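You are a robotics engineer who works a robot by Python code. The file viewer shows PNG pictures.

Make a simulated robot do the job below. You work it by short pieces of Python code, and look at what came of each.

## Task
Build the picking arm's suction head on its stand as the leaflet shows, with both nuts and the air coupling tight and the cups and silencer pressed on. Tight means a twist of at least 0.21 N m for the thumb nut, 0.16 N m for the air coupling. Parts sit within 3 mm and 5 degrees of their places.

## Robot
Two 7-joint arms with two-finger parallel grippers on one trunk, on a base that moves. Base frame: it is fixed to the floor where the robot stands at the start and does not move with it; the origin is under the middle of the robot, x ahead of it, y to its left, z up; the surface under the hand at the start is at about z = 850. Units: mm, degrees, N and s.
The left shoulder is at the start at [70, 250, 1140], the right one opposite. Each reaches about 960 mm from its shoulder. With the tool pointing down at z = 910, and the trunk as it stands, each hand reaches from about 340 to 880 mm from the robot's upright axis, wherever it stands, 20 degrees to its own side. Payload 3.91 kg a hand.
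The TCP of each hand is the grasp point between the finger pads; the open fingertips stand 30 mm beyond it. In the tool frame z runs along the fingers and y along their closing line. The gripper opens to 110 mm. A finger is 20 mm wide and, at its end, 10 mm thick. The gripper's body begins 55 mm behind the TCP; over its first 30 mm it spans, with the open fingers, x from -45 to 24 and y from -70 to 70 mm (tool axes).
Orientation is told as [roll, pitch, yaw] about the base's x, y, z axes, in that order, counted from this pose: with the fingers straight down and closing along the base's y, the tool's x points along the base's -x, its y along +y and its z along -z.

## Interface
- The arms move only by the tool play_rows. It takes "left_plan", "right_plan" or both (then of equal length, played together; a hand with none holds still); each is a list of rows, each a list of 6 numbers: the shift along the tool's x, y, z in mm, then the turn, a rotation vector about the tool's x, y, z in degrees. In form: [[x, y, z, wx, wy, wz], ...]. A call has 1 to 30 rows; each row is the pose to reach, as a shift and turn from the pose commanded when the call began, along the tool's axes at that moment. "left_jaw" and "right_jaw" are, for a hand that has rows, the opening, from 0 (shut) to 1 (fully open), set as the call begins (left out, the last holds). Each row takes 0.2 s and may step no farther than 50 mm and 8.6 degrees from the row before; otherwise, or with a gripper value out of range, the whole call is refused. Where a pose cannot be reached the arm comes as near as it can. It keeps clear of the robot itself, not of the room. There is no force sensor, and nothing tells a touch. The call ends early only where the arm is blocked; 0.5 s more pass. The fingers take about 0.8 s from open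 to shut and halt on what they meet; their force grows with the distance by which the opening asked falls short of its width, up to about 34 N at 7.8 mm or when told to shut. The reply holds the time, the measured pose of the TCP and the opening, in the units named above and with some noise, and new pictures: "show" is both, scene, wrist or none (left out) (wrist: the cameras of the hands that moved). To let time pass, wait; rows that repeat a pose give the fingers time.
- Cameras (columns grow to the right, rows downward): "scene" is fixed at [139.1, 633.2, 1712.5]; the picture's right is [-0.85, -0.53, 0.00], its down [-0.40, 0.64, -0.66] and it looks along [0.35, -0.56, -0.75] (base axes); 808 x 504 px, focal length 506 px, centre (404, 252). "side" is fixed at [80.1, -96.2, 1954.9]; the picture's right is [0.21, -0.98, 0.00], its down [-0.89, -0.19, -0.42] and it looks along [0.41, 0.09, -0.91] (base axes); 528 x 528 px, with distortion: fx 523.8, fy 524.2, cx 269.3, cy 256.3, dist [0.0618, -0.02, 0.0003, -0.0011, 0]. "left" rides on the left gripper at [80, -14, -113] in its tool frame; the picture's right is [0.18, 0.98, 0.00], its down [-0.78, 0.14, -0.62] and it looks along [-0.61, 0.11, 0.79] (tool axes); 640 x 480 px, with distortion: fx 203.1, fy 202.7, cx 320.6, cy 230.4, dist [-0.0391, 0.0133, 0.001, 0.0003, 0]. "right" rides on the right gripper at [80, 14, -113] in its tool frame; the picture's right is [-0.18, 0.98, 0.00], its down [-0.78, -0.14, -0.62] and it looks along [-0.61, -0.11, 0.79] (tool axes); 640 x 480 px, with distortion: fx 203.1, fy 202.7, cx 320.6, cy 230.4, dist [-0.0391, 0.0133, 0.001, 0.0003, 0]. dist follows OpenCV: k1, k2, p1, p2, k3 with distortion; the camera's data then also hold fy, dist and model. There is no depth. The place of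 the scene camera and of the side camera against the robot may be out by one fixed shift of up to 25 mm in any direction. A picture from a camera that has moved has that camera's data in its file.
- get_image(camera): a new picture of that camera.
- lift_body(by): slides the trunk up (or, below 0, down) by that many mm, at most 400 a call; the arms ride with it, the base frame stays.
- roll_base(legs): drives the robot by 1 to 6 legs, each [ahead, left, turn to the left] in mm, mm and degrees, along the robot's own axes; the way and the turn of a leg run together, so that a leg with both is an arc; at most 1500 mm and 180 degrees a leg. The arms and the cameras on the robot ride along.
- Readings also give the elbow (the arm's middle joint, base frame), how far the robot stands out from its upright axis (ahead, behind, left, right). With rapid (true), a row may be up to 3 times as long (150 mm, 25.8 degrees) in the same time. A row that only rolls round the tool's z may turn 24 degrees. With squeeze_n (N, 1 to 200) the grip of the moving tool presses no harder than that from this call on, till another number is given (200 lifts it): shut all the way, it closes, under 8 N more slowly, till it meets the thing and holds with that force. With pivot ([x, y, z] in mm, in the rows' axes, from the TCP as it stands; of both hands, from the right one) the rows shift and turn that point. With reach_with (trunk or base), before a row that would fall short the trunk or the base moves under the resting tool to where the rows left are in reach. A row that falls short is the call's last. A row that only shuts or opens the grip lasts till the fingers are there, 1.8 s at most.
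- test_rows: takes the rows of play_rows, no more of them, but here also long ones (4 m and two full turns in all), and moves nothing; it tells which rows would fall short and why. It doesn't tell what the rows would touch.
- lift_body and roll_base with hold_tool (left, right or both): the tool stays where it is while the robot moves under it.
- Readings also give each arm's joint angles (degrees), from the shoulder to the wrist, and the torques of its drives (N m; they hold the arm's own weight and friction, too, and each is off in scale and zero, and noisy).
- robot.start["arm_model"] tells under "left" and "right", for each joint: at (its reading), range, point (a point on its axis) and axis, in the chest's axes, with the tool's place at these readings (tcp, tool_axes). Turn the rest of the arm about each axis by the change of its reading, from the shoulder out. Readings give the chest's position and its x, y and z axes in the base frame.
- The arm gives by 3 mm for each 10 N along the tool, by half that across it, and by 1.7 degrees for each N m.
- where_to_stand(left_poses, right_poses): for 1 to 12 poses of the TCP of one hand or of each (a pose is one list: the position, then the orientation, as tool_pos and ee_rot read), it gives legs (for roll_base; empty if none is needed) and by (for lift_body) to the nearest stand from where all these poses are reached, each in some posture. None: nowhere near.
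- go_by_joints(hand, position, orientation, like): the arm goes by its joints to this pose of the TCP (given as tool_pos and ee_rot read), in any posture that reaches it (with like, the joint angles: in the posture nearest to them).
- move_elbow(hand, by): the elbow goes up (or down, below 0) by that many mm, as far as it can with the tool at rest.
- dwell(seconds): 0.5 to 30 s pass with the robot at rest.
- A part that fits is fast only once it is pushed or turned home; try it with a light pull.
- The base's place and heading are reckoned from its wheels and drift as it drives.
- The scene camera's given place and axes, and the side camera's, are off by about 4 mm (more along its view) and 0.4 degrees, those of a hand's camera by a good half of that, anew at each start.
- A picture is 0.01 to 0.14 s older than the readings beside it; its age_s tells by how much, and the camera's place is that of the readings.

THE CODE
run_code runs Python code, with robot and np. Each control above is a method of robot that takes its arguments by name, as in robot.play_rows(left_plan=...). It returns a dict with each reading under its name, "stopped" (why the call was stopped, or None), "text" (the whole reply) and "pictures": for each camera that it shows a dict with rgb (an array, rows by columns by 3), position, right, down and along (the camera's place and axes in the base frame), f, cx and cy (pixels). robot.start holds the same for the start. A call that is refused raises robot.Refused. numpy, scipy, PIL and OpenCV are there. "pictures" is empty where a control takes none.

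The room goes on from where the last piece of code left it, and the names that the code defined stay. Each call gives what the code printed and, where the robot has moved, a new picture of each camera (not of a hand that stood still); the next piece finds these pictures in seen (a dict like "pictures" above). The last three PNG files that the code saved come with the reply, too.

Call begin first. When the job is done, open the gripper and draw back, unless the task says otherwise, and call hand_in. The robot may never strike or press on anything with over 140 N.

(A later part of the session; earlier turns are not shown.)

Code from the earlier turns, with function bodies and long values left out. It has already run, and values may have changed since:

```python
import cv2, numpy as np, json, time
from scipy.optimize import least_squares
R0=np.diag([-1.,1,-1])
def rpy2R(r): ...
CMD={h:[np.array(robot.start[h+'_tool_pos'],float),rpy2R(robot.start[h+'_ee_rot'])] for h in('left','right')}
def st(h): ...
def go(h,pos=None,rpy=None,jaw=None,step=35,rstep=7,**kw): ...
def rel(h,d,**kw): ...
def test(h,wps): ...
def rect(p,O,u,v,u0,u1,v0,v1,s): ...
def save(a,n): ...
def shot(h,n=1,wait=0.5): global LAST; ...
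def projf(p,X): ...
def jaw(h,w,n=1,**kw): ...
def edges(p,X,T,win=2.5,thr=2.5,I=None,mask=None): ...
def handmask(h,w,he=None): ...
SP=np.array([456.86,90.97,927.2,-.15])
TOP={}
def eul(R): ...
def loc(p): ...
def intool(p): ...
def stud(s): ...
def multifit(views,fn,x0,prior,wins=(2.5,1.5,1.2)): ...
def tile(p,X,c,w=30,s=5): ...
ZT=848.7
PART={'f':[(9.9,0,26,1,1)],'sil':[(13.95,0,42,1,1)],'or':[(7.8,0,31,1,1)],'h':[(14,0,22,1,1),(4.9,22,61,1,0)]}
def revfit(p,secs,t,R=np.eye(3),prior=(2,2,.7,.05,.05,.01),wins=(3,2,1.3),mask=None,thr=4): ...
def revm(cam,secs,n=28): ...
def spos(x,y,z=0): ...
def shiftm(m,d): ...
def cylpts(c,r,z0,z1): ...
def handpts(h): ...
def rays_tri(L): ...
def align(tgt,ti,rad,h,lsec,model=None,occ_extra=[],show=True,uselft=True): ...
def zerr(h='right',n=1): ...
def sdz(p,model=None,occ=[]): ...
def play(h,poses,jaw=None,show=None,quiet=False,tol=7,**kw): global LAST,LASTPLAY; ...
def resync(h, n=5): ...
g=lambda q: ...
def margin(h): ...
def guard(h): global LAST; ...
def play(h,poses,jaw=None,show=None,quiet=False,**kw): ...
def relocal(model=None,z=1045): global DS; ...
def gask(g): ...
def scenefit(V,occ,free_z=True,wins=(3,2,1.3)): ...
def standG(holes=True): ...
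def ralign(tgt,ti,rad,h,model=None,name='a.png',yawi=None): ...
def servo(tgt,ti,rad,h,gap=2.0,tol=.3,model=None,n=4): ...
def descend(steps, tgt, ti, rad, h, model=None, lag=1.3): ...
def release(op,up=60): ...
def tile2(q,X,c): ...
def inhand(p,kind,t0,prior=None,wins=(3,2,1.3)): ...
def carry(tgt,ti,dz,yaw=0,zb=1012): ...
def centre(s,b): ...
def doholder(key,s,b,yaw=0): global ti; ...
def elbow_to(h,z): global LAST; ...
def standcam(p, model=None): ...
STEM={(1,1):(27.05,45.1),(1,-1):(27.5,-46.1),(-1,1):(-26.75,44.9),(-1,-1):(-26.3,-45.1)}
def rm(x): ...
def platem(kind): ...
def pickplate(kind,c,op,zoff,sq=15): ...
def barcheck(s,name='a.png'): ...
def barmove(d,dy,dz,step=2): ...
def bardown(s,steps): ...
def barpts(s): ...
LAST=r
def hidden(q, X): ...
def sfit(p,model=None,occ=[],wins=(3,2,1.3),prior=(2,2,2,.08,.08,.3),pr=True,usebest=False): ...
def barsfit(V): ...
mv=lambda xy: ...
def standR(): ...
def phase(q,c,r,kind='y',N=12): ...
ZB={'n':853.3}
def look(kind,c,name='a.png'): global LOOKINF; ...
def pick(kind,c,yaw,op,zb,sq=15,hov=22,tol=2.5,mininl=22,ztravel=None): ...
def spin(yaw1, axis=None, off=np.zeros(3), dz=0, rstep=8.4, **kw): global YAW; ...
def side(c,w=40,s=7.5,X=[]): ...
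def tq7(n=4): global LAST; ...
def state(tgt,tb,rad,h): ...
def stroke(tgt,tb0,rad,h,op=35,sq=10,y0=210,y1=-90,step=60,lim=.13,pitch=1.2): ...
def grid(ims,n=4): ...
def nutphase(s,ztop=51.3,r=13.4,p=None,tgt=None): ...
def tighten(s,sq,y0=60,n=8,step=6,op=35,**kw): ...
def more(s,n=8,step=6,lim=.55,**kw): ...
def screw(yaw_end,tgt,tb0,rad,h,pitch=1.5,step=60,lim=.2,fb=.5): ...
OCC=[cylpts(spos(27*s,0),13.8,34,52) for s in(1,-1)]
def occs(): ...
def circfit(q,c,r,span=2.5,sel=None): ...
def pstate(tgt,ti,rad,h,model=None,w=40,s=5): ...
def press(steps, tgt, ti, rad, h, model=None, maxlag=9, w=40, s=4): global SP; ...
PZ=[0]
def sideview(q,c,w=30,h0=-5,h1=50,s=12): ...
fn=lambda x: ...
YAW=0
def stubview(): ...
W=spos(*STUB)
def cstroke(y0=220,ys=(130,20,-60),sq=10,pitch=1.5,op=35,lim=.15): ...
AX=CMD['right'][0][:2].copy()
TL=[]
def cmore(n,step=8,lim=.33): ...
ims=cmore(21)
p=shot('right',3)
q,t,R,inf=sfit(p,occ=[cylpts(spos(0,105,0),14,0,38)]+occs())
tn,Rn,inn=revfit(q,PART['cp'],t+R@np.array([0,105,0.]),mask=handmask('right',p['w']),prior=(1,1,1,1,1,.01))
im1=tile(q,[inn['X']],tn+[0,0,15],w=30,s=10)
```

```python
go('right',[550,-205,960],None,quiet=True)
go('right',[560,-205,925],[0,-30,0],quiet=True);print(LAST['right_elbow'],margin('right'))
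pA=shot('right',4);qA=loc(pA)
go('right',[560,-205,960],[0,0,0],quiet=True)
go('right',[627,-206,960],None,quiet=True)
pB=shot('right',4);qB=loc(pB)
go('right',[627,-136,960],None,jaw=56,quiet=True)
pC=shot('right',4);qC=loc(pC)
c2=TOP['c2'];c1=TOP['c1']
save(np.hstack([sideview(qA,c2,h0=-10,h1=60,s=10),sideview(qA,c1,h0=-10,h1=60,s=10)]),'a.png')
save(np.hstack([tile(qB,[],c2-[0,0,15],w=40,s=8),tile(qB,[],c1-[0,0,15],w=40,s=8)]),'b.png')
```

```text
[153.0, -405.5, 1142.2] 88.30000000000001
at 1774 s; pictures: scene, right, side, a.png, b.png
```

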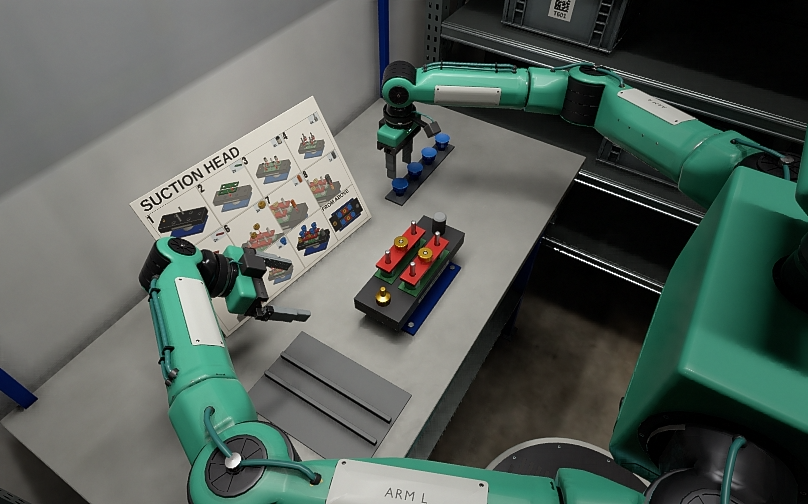

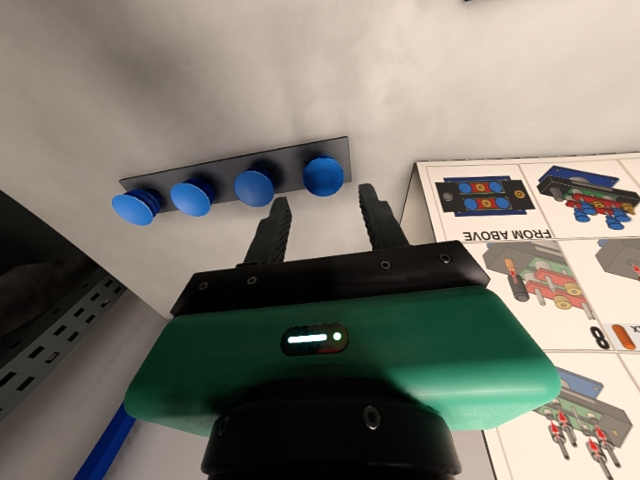

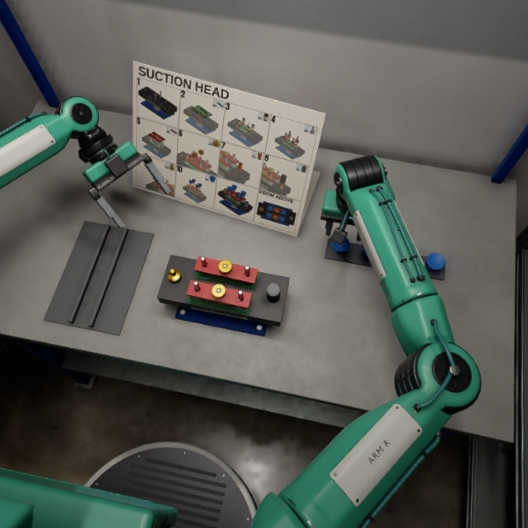

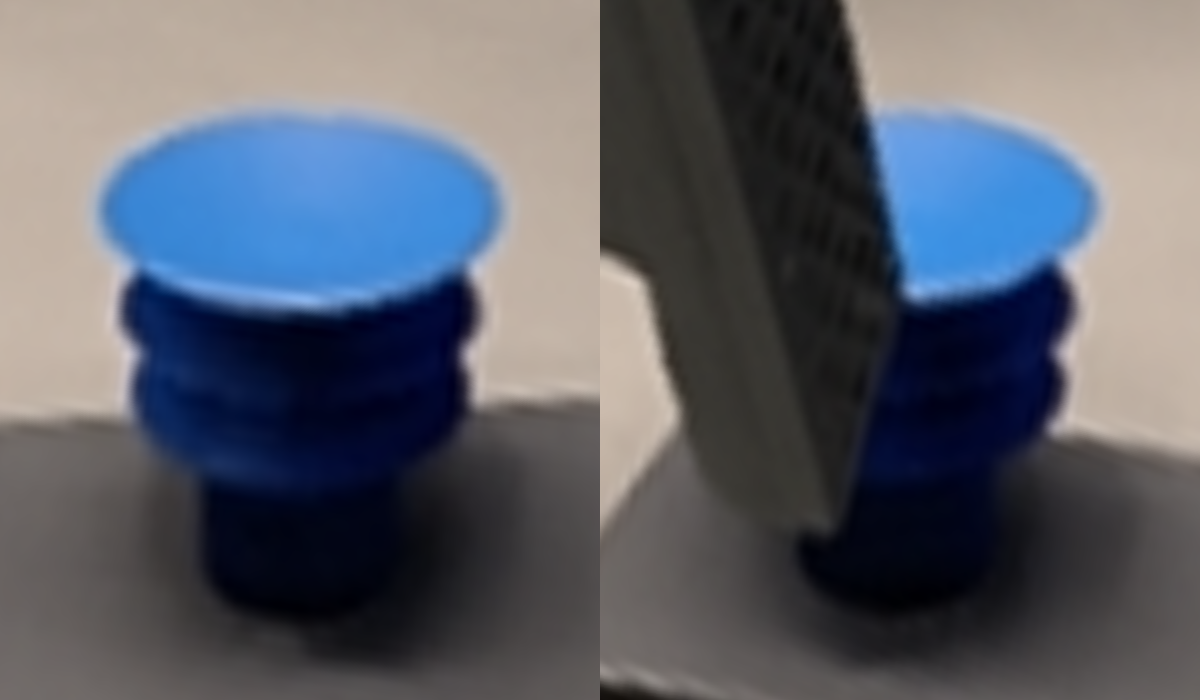

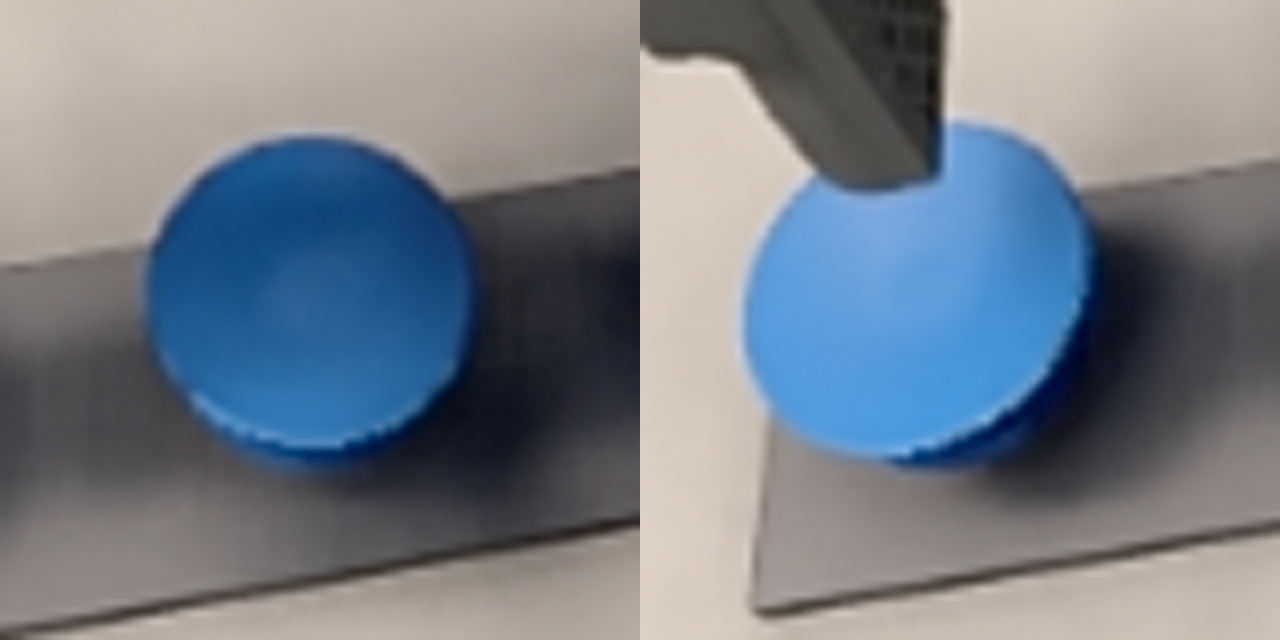

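```python
fn=lambda x:[(x[2],ZT+x[3],ZT+x[3],1,0),(x[4],ZT+x[5],ZT+x[5]+5,0,1)]
def cupfit(views,c):
    x0=np.array([c[0],c[1],20,39.8,10,3.5]);x=x0.copy();prior=np.array([3,3,1,2,1,2])
    def mod(i,x):
        p=views[i];cc=np.array([x[0],x[1],0]);secs=fn(x) if i==0 else fn(x)[:1];X,T=revm(np.array(p['position'])-cc,secs,n=40);return X+cc,T
    ms=[handmask(p['hand'],p['w']) for p in views]
    for win in(3,2,1.3):
        E=[edges(p,*mod(i,x),win,4,mask=m) for i,(p,m) in enumerate(zip(views,ms))]
        def f(x):
            r=np.concatenate([((projf(p,mod(i,x)[0][ok])-e[ok])*n[ok]).sum(1) for i,(p,(e,n,ok)) in enumerate(zip(views,E))])/.35
            return np.concatenate([np.sign(r)*np.sqrt(np.log1p(r*r)),(x-x0)/prior])
        x=least_squares(f,x).x
    return x,mod
CUP={}
for k in('c1','c2','c3','c4'):
    x,mod=cupfit([qA,qB,qC],TOP[k]);CUP[k]=x;print(k,x)
    if k=='c2': save(np.hstack([tile(q,[mod(i,x)[0]],[x[0],x[1],ZT+22],w=40,s=7) for i,q in enumerate([qA,qB,qC])]),'a.png')
```

```text
c1 [ 625.35 -136.23   19.71   40.91   10.01    6.45]
c2 [ 624.93 -205.87   19.7    40.92    9.62    5.99]
c3 [ 624.39 -275.06   19.46   40.73    9.15    6.1 ]
c4 [ 623.89 -344.6    19.69   40.91    9.24    6.27]
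at 1774 s; pictures: a.png
```

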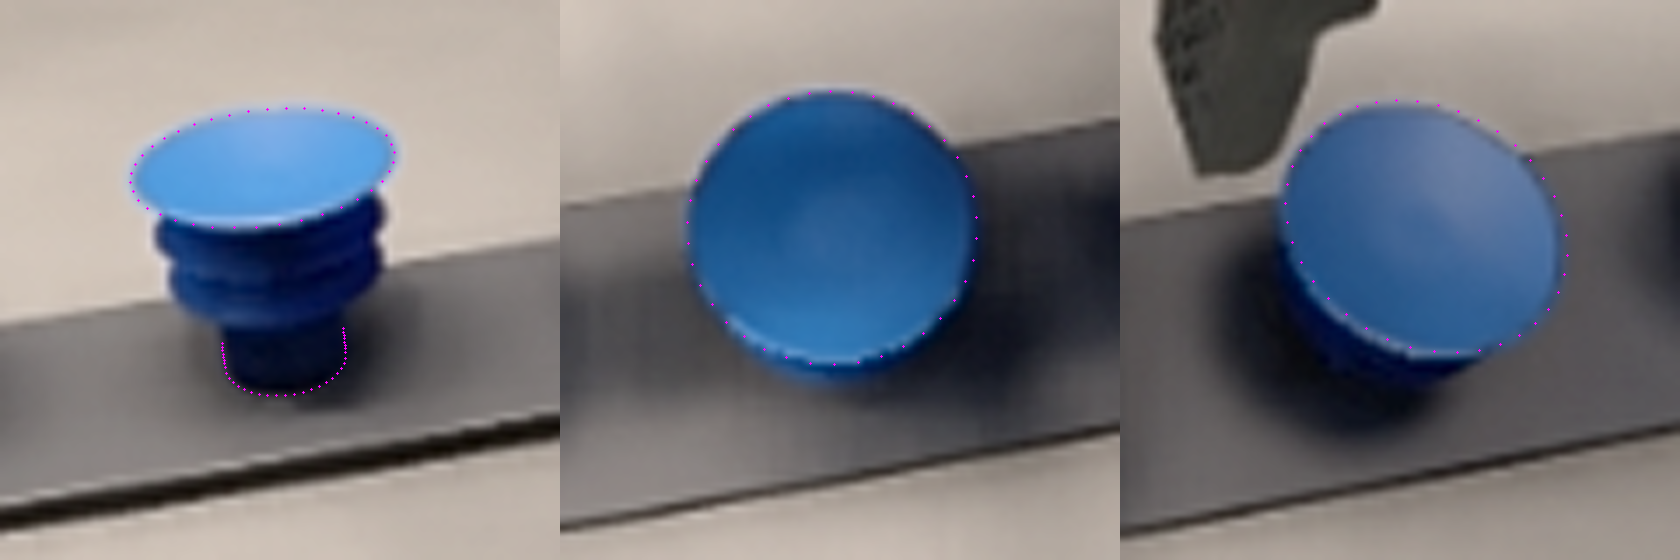

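```python
go('right',[600,-136,1060],None,quiet=True,jaw=100)
go('right',[SP[0]+20,SP[1],1060],None,quiet=True);YAW=0
go('right',[SP[0]+35,SP[1],1040],None,quiet=True)
VS=[]
def sview():
    p=shot('right',3);q,t,R,inf=sfit(p,occ=occs())
    v=dict(q);v['position']=R.T@(np.array(q['position'])-t)
    for k in('right','down','along'): v[k]=R.T@np.array(q[k])
    return v
VS.append(sview())
go('right',[SP[0],SP[1]+45,1040],[0,0,90],quiet=True);YAW=90;VS.append(sview())
go('right',[SP[0]-35,SP[1],1040],[0,0,175],quiet=True);YAW=175;VS.append(sview())
go('right',[SP[0],SP[1],1045],[0,0,90],quiet=True);go('right',[SP[0],SP[1],1045],[0,0,0],quiet=True)
go('right',[SP[0],SP[1]-30,1040],[0,0,-70],quiet=True);VS.append(sview())
go('right',[SP[0],SP[1]-30,1060],[0,0,0],quiet=True);YAW=0
ims=[];STEM2={}
for k in STEM:
    x,mod=multifit(VS,lambda x:[(x[2],42,x[3]-1,3,0)],[*STEM[k][:2],4.9,64],[1.5,1.5,.3,1],wins=(2.5,1.5,1.2))
    print(k,x,STEM[k]);STEM2[k]=x
    ims+= [tile(v,[mod(v,x)[0]],[x[0],x[1],52],w=25,s=6) for v in VS]
save(grid(ims,4),'a.png')
```

```text
  stand r d [ 0.61  1.19 -0.5 ] [ 0.03  0.   -0.37] 153 89 [0.03 0.04 0.08]
  stand r d [ 0.11  0.61 -0.48] [-0.   -0.02 -0.47] 115 55 [0.05 0.04 0.15]
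  stand r d [-0.6   0.52  0.26] [-0.06 -0.01 -0.35] 151 80 [0.04 0.04 0.08]
  stand r d [ 0.09 -0.12  0.21] [ 0.03  0.03 -0.37] 125 62 [0.04 0.05 0.13]
(1, 1) [27.96 45.14  4.95 62.61] (27.05, 45.1)
(1, -1) [ 26.86 -45.83   4.87  62.81] (27.5, -46.1)
(-1, 1) [-26.76  45.75   4.1   62.83] (-26.75, 44.9)
(-1, -1) [-26.27 -44.37   4.09  64.5 ] (-26.3, -45.1)
at 1797 s; pictures: scene, right, side, a.png
```

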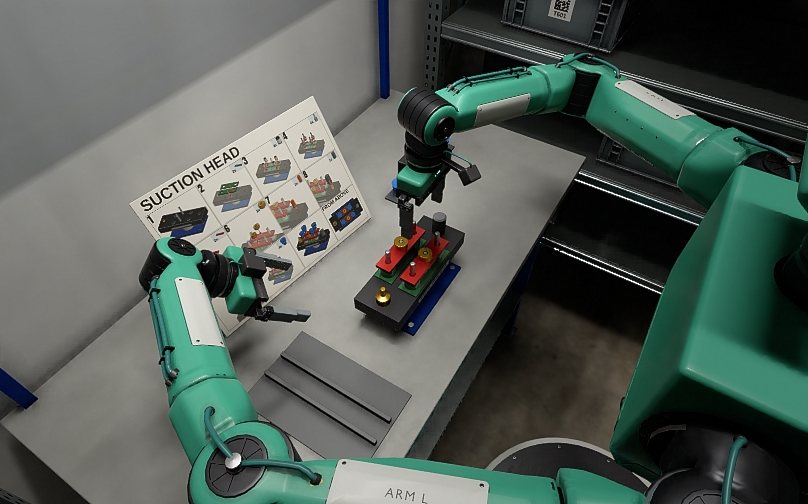

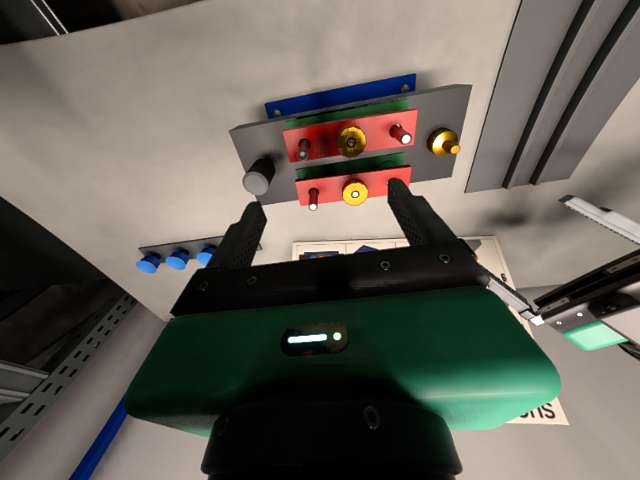

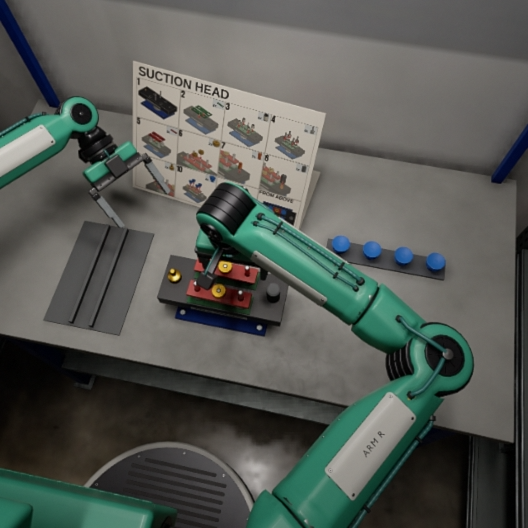

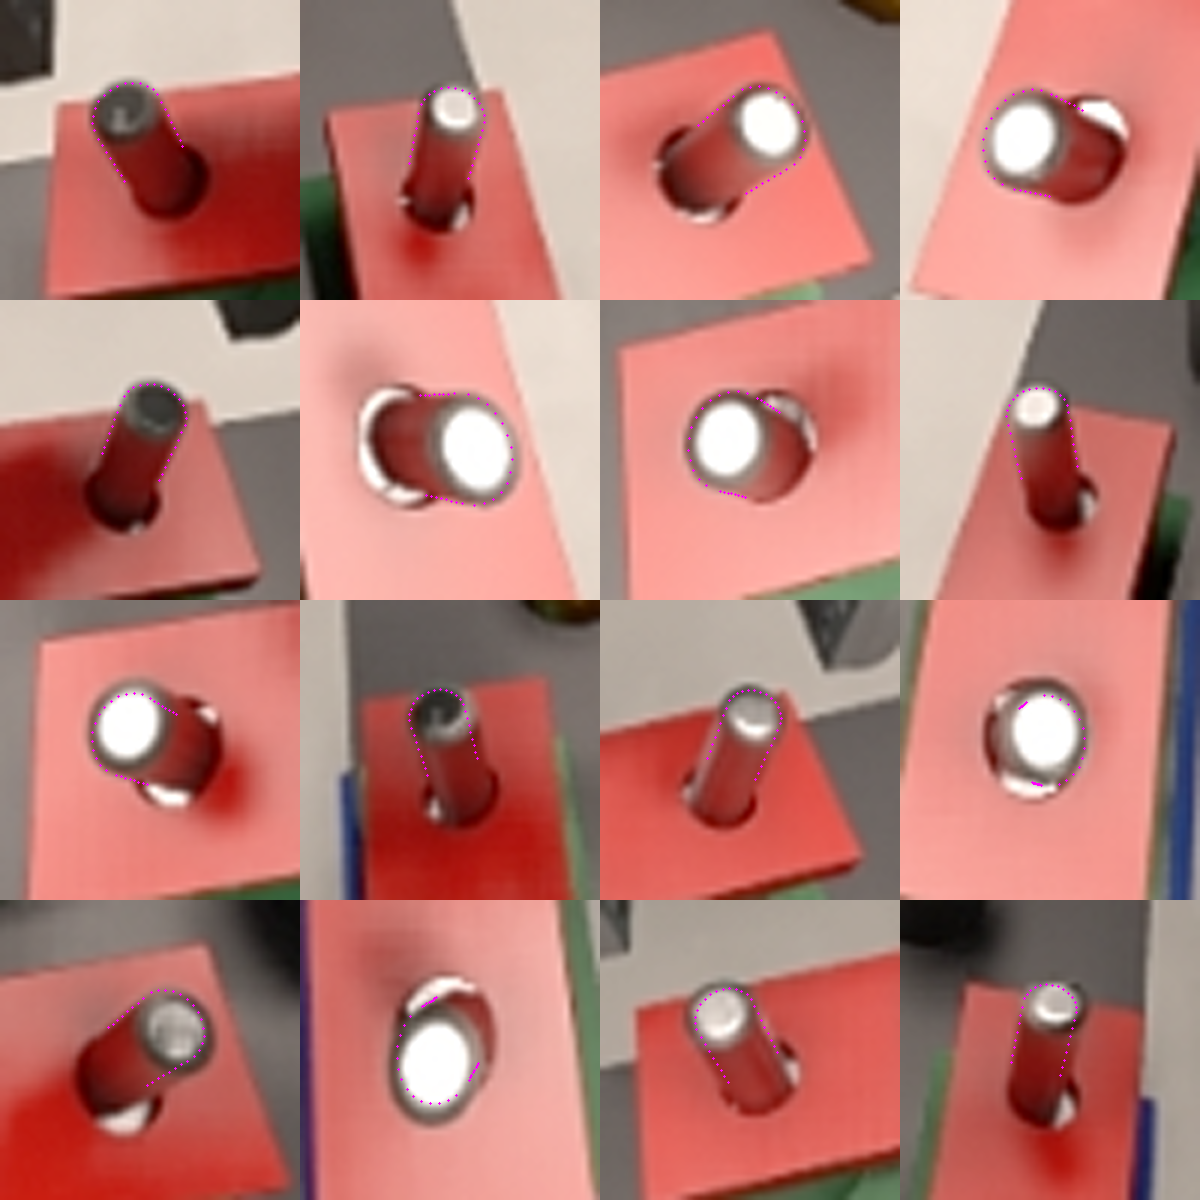

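```python
from scipy import ndimage as ndi
for k in STEM:
    L=[]
    for i,v in enumerate(VS):
        c=np.array([*STEM2[k][:2],63.8])
        im=np.asarray(rect(v,c+[6,6,0],np.array([0,-1.,0]),np.array([-1.,0,0]),0,12,0,12,15)).astype(float)
        m=im.min(-1)>195;lab,n=ndi.label(m)
        if n==0 or lab[90,90]==0: continue
        m=lab==lab[90,90];r,cc_=ndi.center_of_mass(m);rad=np.sqrt(m.sum()/np.pi)/15
        pt=c+[6-(r+.5)/15,6-(cc_+.5)/15,0];dv=pt-v['position'];L.append((pt,dv/abs(dv[2]),rad))
        print(k,i,pt[:2],round(rad,2),'ray',(dv/abs(dv[2]))[:2])
```

```text
(1, 1) 2 [27.85 45.01] 3.25 ray [-0.1  0.4]
(1, 1) 3 [27.78 45.23] 3.23 ray [ 0.27 -0.03]
(1, -1) 1 [ 27.43 -45.97] 3.37 ray [ 0.24 -0.06]
(1, -1) 2 [ 26.81 -45.94] 3.3 ray [-0.11 -0.16]
(1, -1) 3 [ 26.86 -45.88] 2.99 ray [ 0.27 -0.59]
(-1, 1) 0 [-26.04  45.19] 3.15 ray [0.12 0.21]
(-1, 1) 3 [-26.22  44.99] 3.21 ray [-0.06 -0.03]
(-1, -1) 1 [-26.49 -45.37] 3.22 ray [-0.09 -0.06]
at 1797 s; pictures: none, as the robot has not moved
```

```python
STEM3={(1,1):(27.85,45.1,63.8),(1,-1):(27.0,-45.95,63.8),(-1,1):(-26.15,45.1,63.8),(-1,-1):(-26.4,-45.3,63.8)}
rel('left',[-10,-50,0],step=15)
PART['cup']=[(19.8,35,35,1,0)];ZB['cup']=ZT+5.9
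def pickcup(k,sq=25):
    c=CUP[k][:2]
    go('right',[*CMD['right'][0][:2],max(1075,CMD['right'][0][2])],None,quiet=True)
    go('right',[c[0],c[1],1075],[0,0,0],jaw=54,quiet=True)
    go('right',[c[0],c[1],ZB['cup']+49+24],quiet=True,step=25)
    t,im=look('cup',c);print('inl',LOOKINF['inl'])
    assert np.linalg.norm(t[:2]-c)<3 and LOOKINF['inl']>=14,'cup not where expected'
    go('right',[t[0],t[1],ZB['cup']+49],step=8,quiet=True)
    for it in range(3):
        p=shot('right',2);q=intool(p)
        t0,_,inf=revfit(q,PART['cup'],[0,0,49],R0.T,prior=(2,2,.5,.05,.05,.01),mask=None)
        print('  before closing',t0,inf['n'],inf['inl'])
        if abs(t0[1])<.3 and abs(t0[0])<1: break
        rel('right',CMD['right'][1]@np.array([t0[0]*.7,t0[1]*.9,0]),quiet=True)
    jaw('right',0,squeeze_n=sq,quiet=True);p0=shot('right',2,wait=.8)
    ti,Ri,im1=inhand(p0,'cup',[0,0,49],prior=(2,.5,.5,.05,.05,.01))
    rel('right',[0,0,30],step=6,quiet=True)
    p1=shot('right',2);ti2,Ri,im2=inhand(p1,'cup',ti,prior=(2,.5,.3,.05,.05,.01))
    save(np.hstack([im,im1,im2]),'c.png');print(LAST['right_elbow'],margin('right'))
    return (ti+ti2)/2,t0
ti,t0=pickcup('c1')
```

```text
l t 1798.6 pos [579.1 253.1 997.5] rpy [   0.1  -50.  -125.3] err [ 0.81  0.87 -1.09] [ 0.09 -0.04 -0.08] w 109.9
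     elbow [347.4, 568.3, 1167.8] margin 116 [81.5, 21.6, -89.2, 56.8, 134.8, -85.5, -94.7]
look [ 626.2  -134.73  854.86] d [0.85 1.5  0.26] 28 25 [0.1  0.07 0.14] free-cmd [ 0.05 -0.97 -0.48]
inl 25
  before closing [ 0.87  0.27 49.  ] 28 23
inhand [ 0.5   0.05 49.35] [ 0.  0. -0.] 28 21 [0.17 0.07 0.25] w 38.1
inhand [ 0.51  0.03 49.35] [-0. -0.  0.] 28 20 [0.16 0.07 0.22] w 38.1
[284.1, -289.4, 1146.4] 203.3
at 1810 s; pictures: scene, right, left, side, c.png
```

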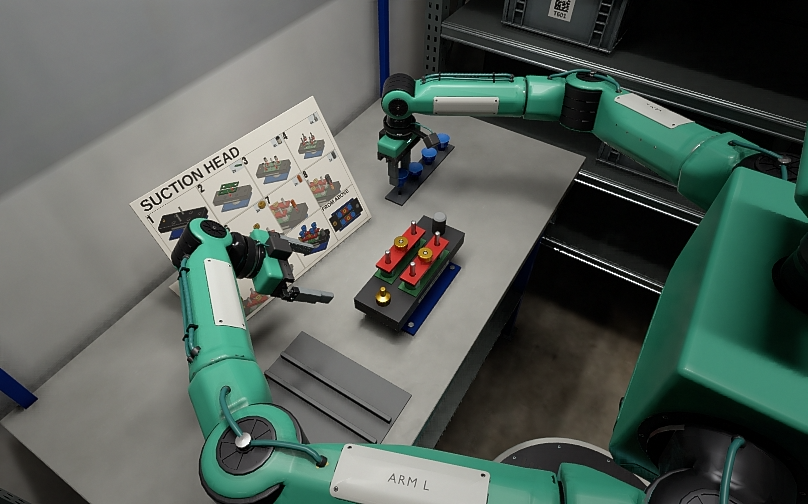

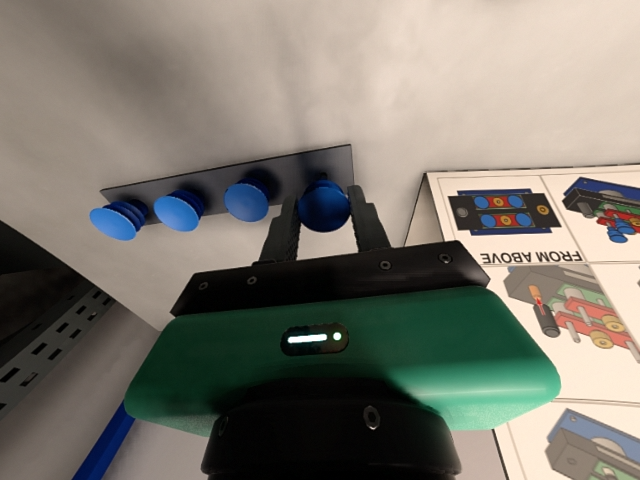

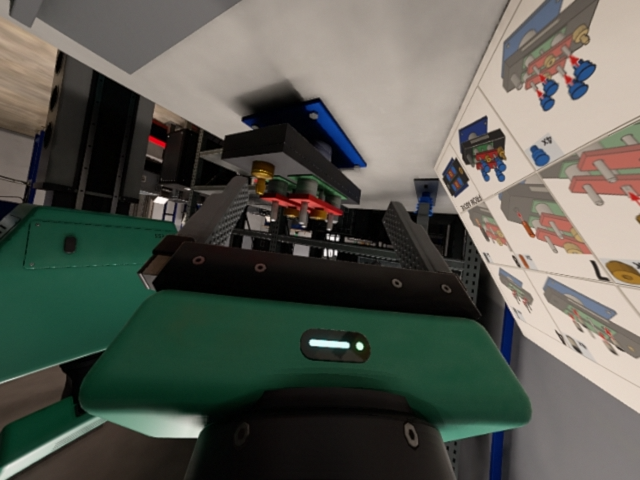

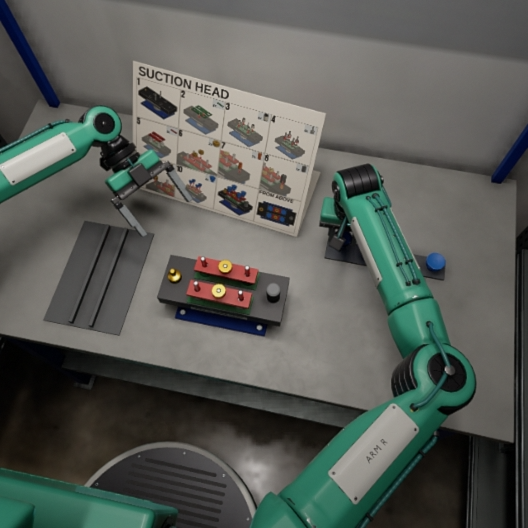

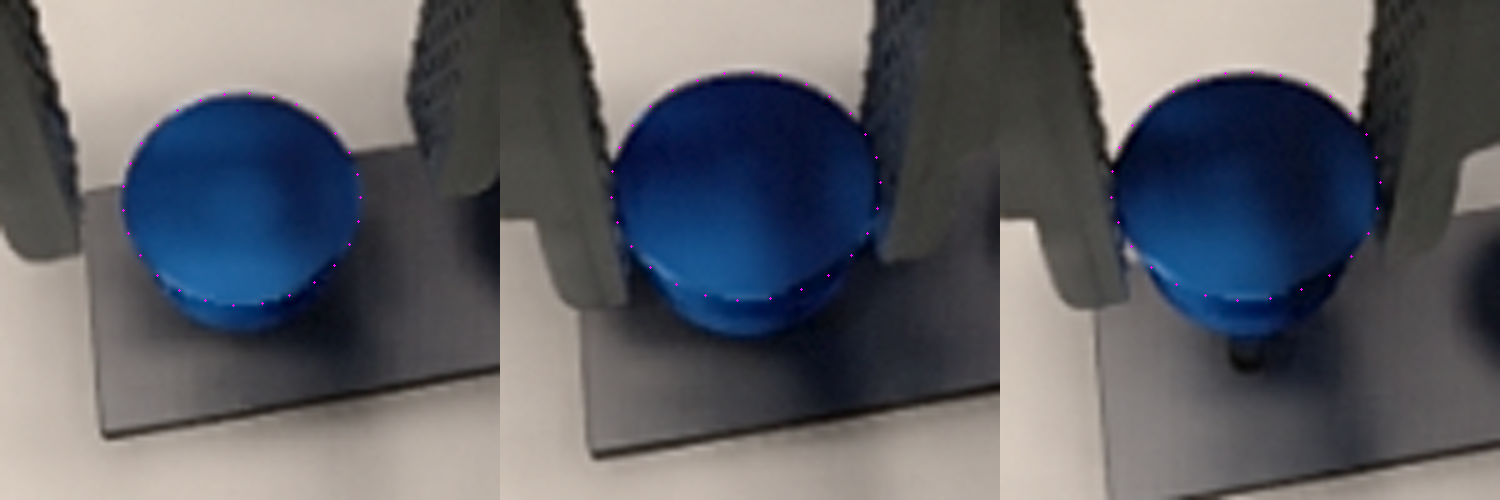

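```python
K=(1,-1);T=np.array(STEM3[K]);W=spos(*T)
carry(W,ti,8,yaw=0,zb=1035);YAW=0
d,im=servo(T,ti,20,35,gap=3.0,tol=.3)
def leftview(T,ti,w=35,h0=-35,h1=45,s=8):
    pl=shot('left',4);ql=loc(pl);c=spos(*T)
    v=np.array(ql['position'])[:2]-c[:2];v/=np.linalg.norm(v);u=np.array([-v[1],v[0],0.])
    im=np.asarray(rect(ql,c+[0,0,h1]-u*w,u,np.array([0,0,-1.]),0,2*w,0,h1-h0,s)).copy()
    return im,u
lv,u=leftview(T,ti);print(u)
save(im,'b.png');save(lv,'a.png')
```

```text
stand r d [-0.    0.51  0.09] [-0.07 -0.04 -0.37] 147 76 [0.04 0.05 0.09]
  move [-0.05  0.62 -7.84]
  stand r d [0.35 0.83 0.41] [-0.04 -0.03 -0.36] 150 82 [0.03 0.04 0.08]
  move [ 0.35  0.36 -2.71]
  stand r d [0.03 0.43 0.59] [-0.03 -0.04 -0.4 ] 146 72 [0.04 0.05 0.09]
  move [-0.33 -0.37 -2.82]
  stand r d [-0.26  0.2   0.79] [-0.03 -0.04 -0.4 ] 146 76 [0.03 0.05 0.08]
  move [-0.33 -0.28 -2.8 ]
  stand r d [0.44 0.43 0.04] [-0.04 -0.02 -0.42] 146 76 [0.03 0.04 0.08]
  move [ 0.69  0.2  -3.75]
[-0.9   0.44  0.  ]
at 1820 s; pictures: scene, right, side, b.png, a.png
```

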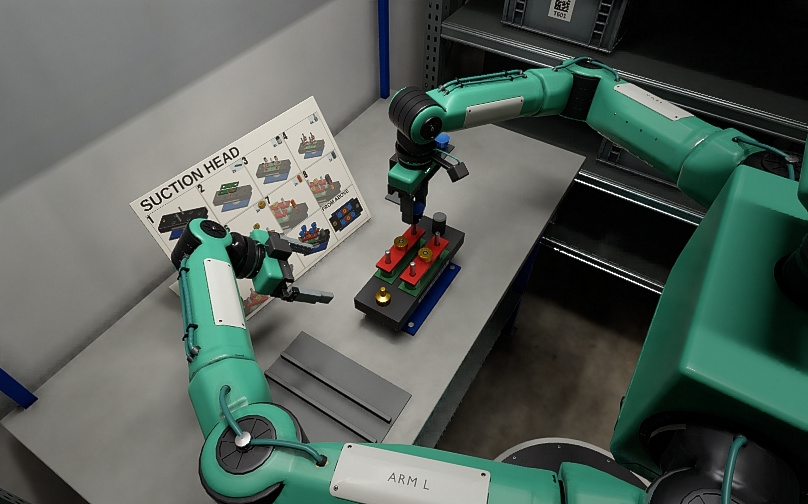

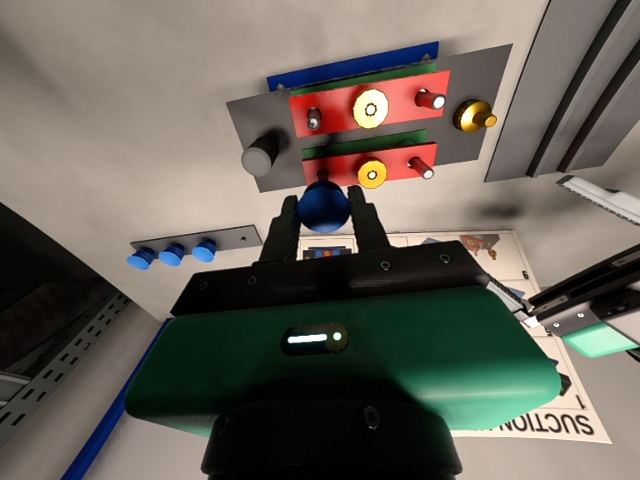

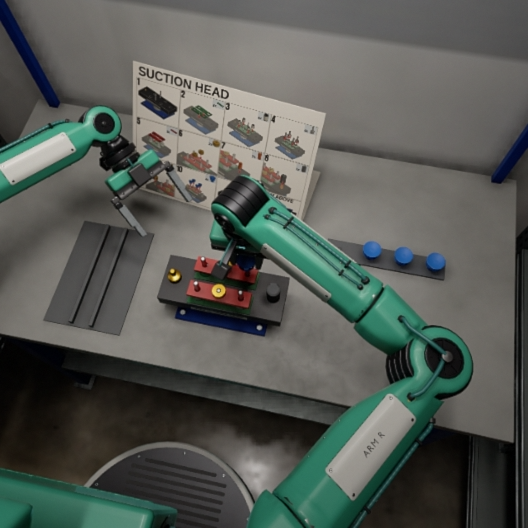

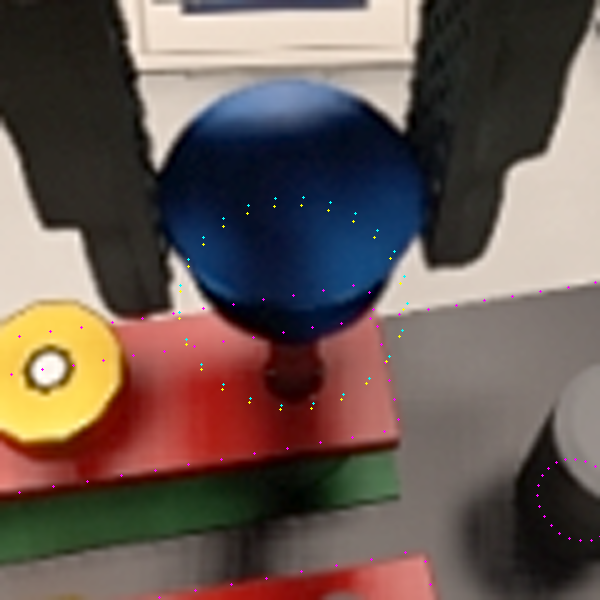

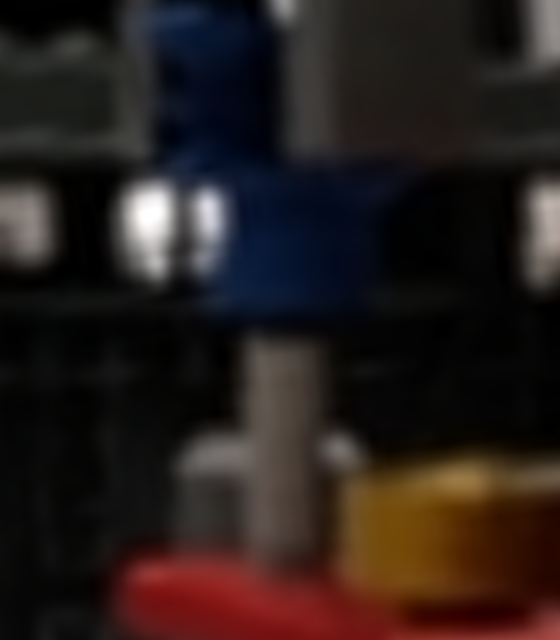

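```python
rel('right',[.6,.1,0],quiet=True)
d,im2=descend([1.5,1.5,1.5,1.5,2,2,2,2,2,1.5,1.5,1.5,1.5,1.5],T,ti,20,35,lag=1.4)
lv,u=leftview(T,ti,s=7.5)
save(np.hstack([im2,lv]),'a.png');st('right')
```

```text
stand r d [ 0.1   0.56 -0.01] [-0.04 -0.04 -0.38] 147 77 [0.03 0.04 0.08]
  move [-0.24  0.23 -3.8 ]
  stand r d [ 0.51  0.33 -0.1 ] [-0.04 -0.04 -0.4 ] 149 81 [0.03 0.05 0.08]
  move [ 0.12  0.   -2.39]
     depth -2.39 lag 0.09 tq [23.35, -0.61, 10.52, 0.98, 0.47, 0.0, 0.1]
  stand r d [0.06 1.22 0.44] [-0.02 -0.03 -0.37] 147 80 [0.04 0.04 0.08]
  move [-0.27  0.85 -0.37]
     depth -0.37 lag -0.43 tq [23.68, -0.67, 9.76, 0.81, 0.37, -0.06, 0.01]
  stand r d [ 0.39  0.84 -0.12] [-0.05 -0.05 -0.39] 148 77 [0.04 0.04 0.08]
  move [0.06 0.54 0.61]
     depth 0.61 lag 0.09 tq [23.21, -0.87, 10.28, 0.22, 0.3, -0.09, 0.06]
  stand r d [0.61 0.79 0.45] [-0.04 -0.06 -0.38] 143 75 [0.03 0.05 0.08]
  move [0.25 0.48 2.67]
     depth 2.67 lag -0.47 tq [23.67, -0.08, 9.96, 0.11, 0.45, -0.16, -0.1]
  stand r d [ 0.3   0.92 -0.67] [-0.04 -0.03 -0.38] 142 75 [0.03 0.05 0.08]
  move [0.03 0.52 3.54]
     depth 3.54 lag 0.66 tq [22.89, -0.12, 10.02, -0.44, 0.08, -0.34, -0.01]
  stand r d [ 0.19  1.04 -0.18] [-0.04 -0.02 -0.37] 142 70 [0.04 0.05 0.08]
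  move [-0.05  0.62  6.02]
     depth 6.02 lag 0.18 tq [22.94, 0.97, 9.92, 0.07, 0.2, -0.36, -0.06]
  stand r d [0.55 0.85 0.01] [-0.04  0.   -0.36] 140 75 [0.03 0.05 0.08]
  move [0.28 0.54 8.2 ]
     depth 8.2 lag 0.0 tq [23.79, -0.04, 10.57, 0.98, 0.47, -0.11, -0.1]
  stand r d [0.62 0.83 0.38] [-0.04 -0.05 -0.37] 141 79 [0.03 0.04 0.07]
  move [ 0.25  0.5  10.61]
     depth 10.61 lag -0.41 tq [23.76, -0.38, 10.34, 0.66, 0.42, -0.1, -0.08]
  stand r d [ 0.52  0.87 -0.12] [-0.01 -0.04 -0.37] 143 77 [0.04 0.04 0.07]
  move [ 0.19  0.51 12.08]
     depth 12.08 lag 0.12 tq [23.52, -0.72, 9.78, 1.03, 0.48, -0.13, -0.01]
  stand r d [ 0.52  0.77 -1.88] [-0.04 -0.03 -0.39] 142 75 [0.03 0.04 0.07]
  move [ 0.15  0.42 11.83]
     depth 11.83 lag 1.87 tq [20.71, 0.5, 8.92, 0.12, 0.18, -0.25, -0.08]
r t 1832.8 pos [ 484.    43.2 1028. ] rpy [0.  0.1 0.3] err [-0.04 -0.75  2.51] [-0.   0.1  0.3] w 38.1
at 1833 s; pictures: scene, right, side, a.png
```

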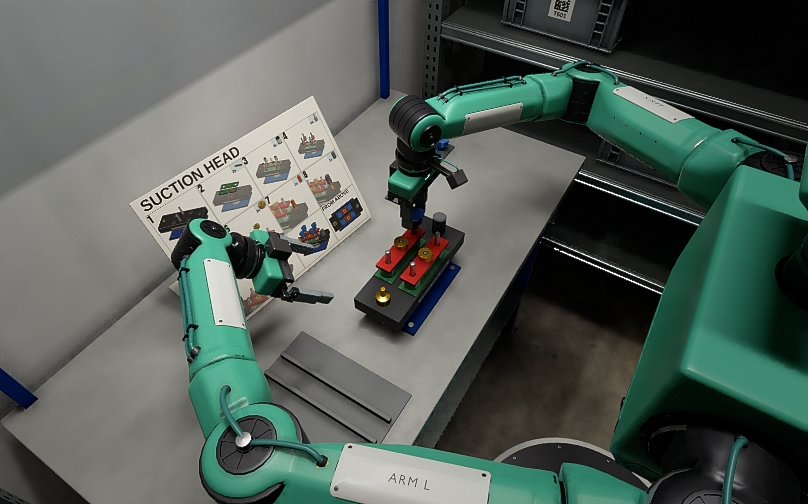

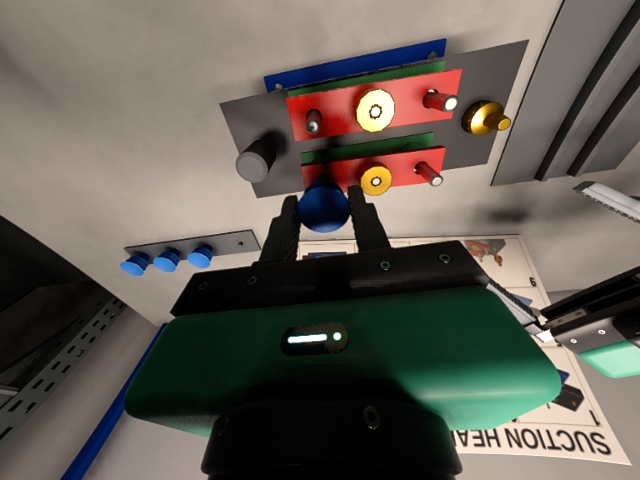

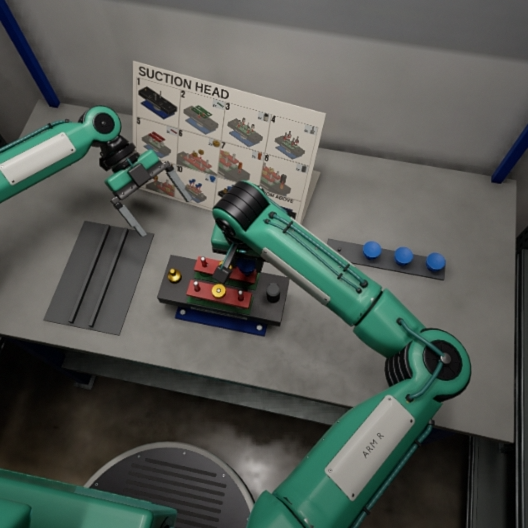

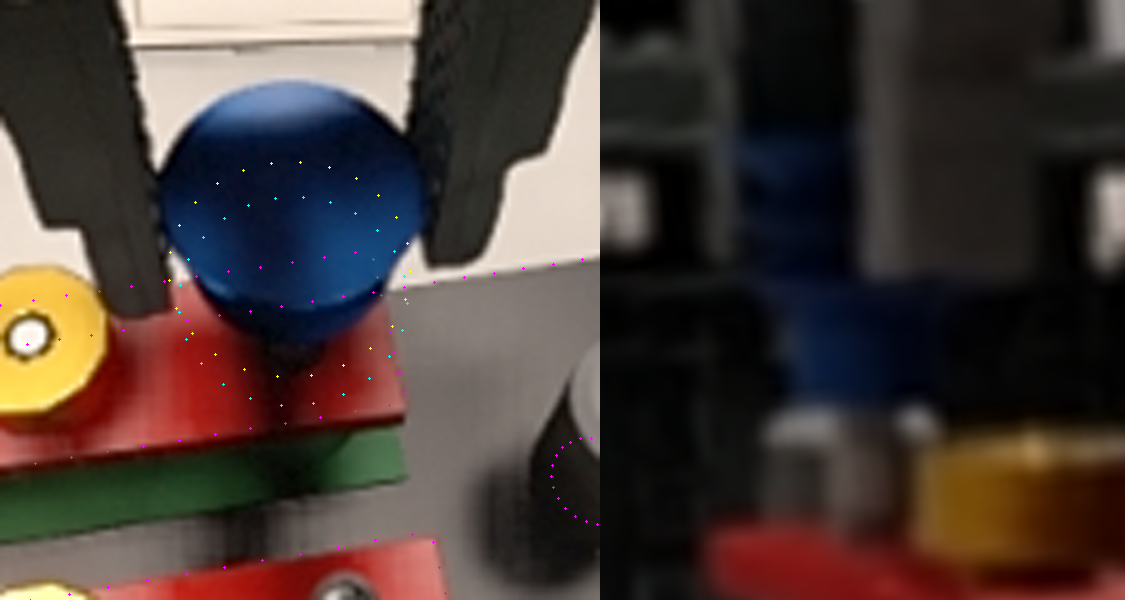

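```python
jaw('right',0,squeeze_n=200,quiet=True)
d,ims=press([1.5,1.5,1.5,1.5],T,ti,20,35)
print('--- unload and pull')
lag=PZ[0]
d,ims2=press([-lag/2,-lag/2,-.8,-.8,1.6],T,ti,20,35)
lv,u=leftview(T,ti,s=4)
save(grid(ims+ims2+[np.pad(lv,((0,0),(20,20),(0,0)))],5),'a.png');st('right')
```

```text
step 1.5 depth [ 0.17  0.29 11.31] push mm 3.89 inl 76 w 38.0 tq [19.65, -0.18, 7.35, -0.42]
step 1.5 depth [ 0.09  0.3  11.33] push mm 5.38 inl 78 w 38.0 tq [19.02, 0.01, 5.6, -0.24]
step 1.5 depth [ 0.12  0.3  11.32] push mm 6.88 inl 75 w 38.0 tq [16.22, -0.35, 4.66, -0.62]
step 1.5 depth [-0.2   0.2  11.39] push mm 8.35 inl 74 w 38.0 tq [15.81, -0.23, 3.92, 0.08]
--- unload and pull
step -4.174428339156066 depth [-0.17  0.25 11.35] push mm 4.21 inl 72 w 38.0 tq [19.9, -0.13, 7.62, -0.19]
step -4.174428339156066 depth [-0.19  0.21 11.1 ] push mm 0.26 inl 77 w 38.0 tq [23.98, 0.54, 10.38, -0.15]
step -0.8 depth [-0.13  0.23 11.09] push mm -0.53 inl 76 w 38.0 tq [24.39, 0.42, 10.16, -0.08]
step -0.8 depth [-0.15  0.24 11.09] push mm -1.33 inl 77 w 38.0 tq [25.39, 0.85, 11.11, 0.33]
step 1.6 depth [-0.14  0.26 11.08] push mm 0.28 inl 77 w 38.0 tq [24.38, 0.79, 10.91, -0.1]
r t 1844.2 pos [ 484.    41.5 1028.6] rpy [-0.1  0.1 -0.1] err [-0.04 -2.45  0.77] [-0.1  0.1 -0.1] w 38.0
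at 1844 s; pictures: scene, side, a.png
```

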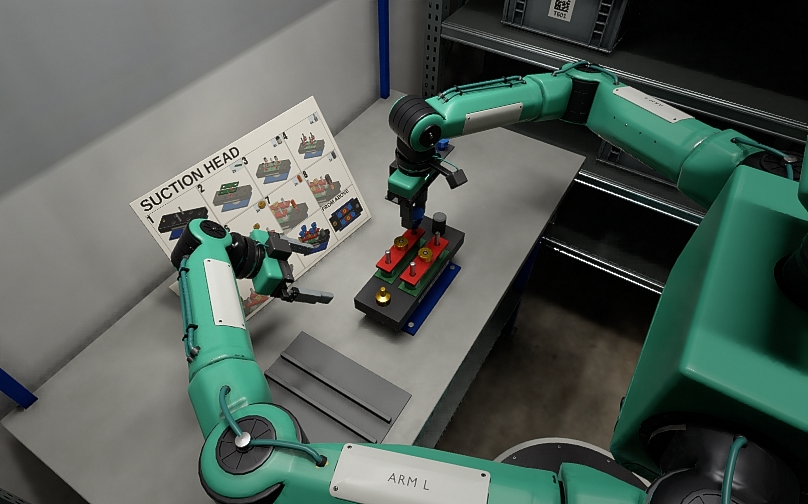

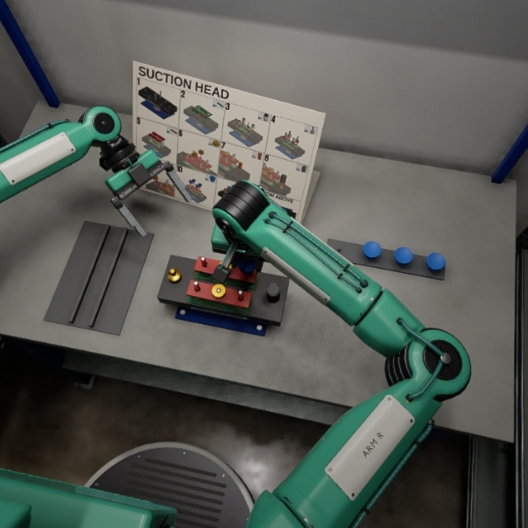

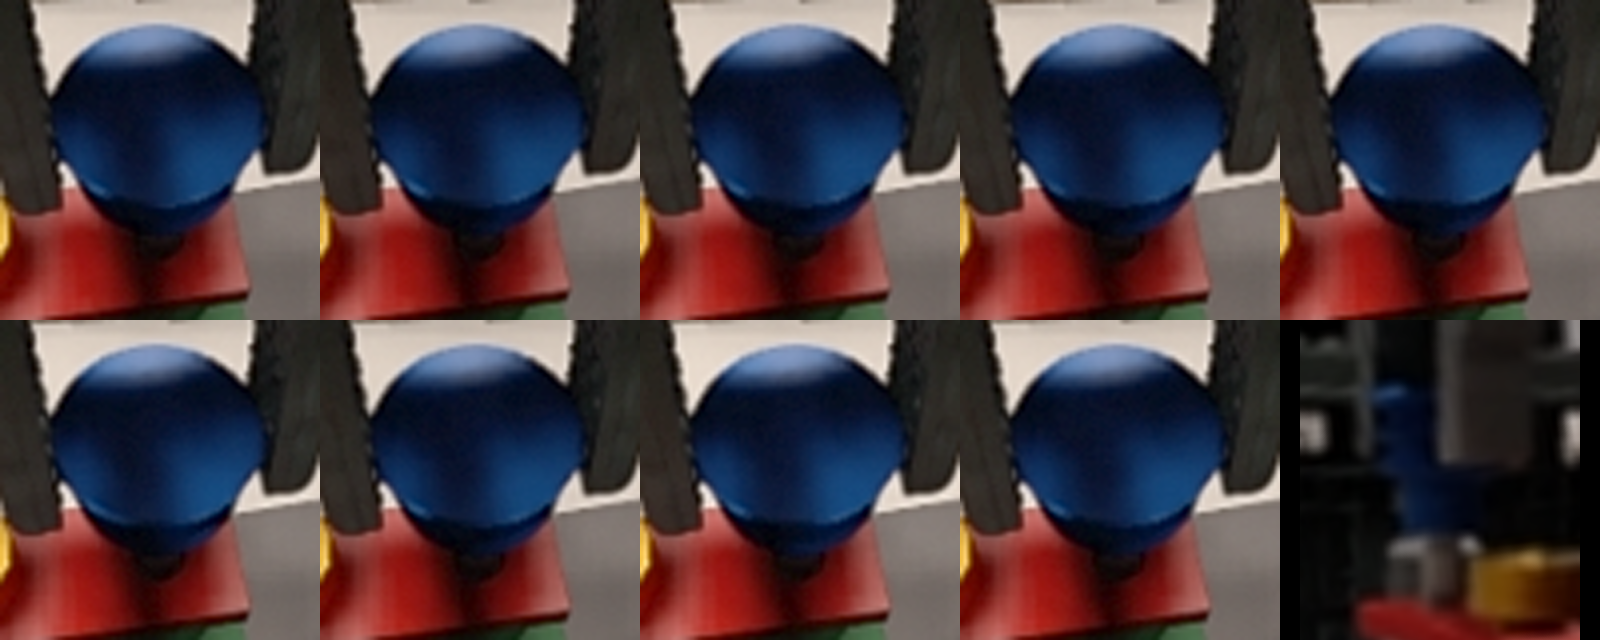

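```python
d,ims=press([-1.3,-.9,2.2],T,ti,20,35)
print('--- final press')
d,ims2=press([3,3,2,-4,-4],T,ti,20,35)
im0=release(50,up=50)
lv,u=leftview(T,ti,s=7.5)
save(np.hstack([im0,lv]),'a.png')
```

```text
step -1.3 depth [-0.14  0.28 11.07] push mm -1.02 inl 77 w 38.0 tq [24.8, 0.9, 11.48, -0.31]
step -0.9 depth [-0.14  0.33 11.07] push mm -1.92 inl 74 w 38.0 tq [26.08, 0.45, 12.55, 0.46]
step 2.2 depth [-0.2   0.32 11.08] push mm 0.26 inl 76 w 38.0 tq [24.26, 0.3, 10.43, -0.07]
--- final press
step 3 depth [-0.23  0.37 11.12] push mm 3.23 inl 74 w 38.0 tq [21.59, 0.34, 8.28, -0.7]
step 3 depth [-0.42  0.33 11.14] push mm 6.23 inl 77 w 38.0 tq [17.54, 0.35, 5.35, -0.99]
step 2 depth [-0.54  0.38 11.08] push mm 8.31 inl 76 w 38.0 tq [15.44, 0.32, 3.85, -0.96]
step -4 depth [-0.54  0.37 11.13] push mm 4.24 inl 72 w 38.0 tq [18.13, -0.96, 6.22, 0.51]
step -4 depth [-0.33  0.34 11.08] push mm 0.28 inl 75 w 38.0 tq [22.12, -1.4, 9.07, 0.64]
at 1857 s; pictures: scene, right, side, a.png
```

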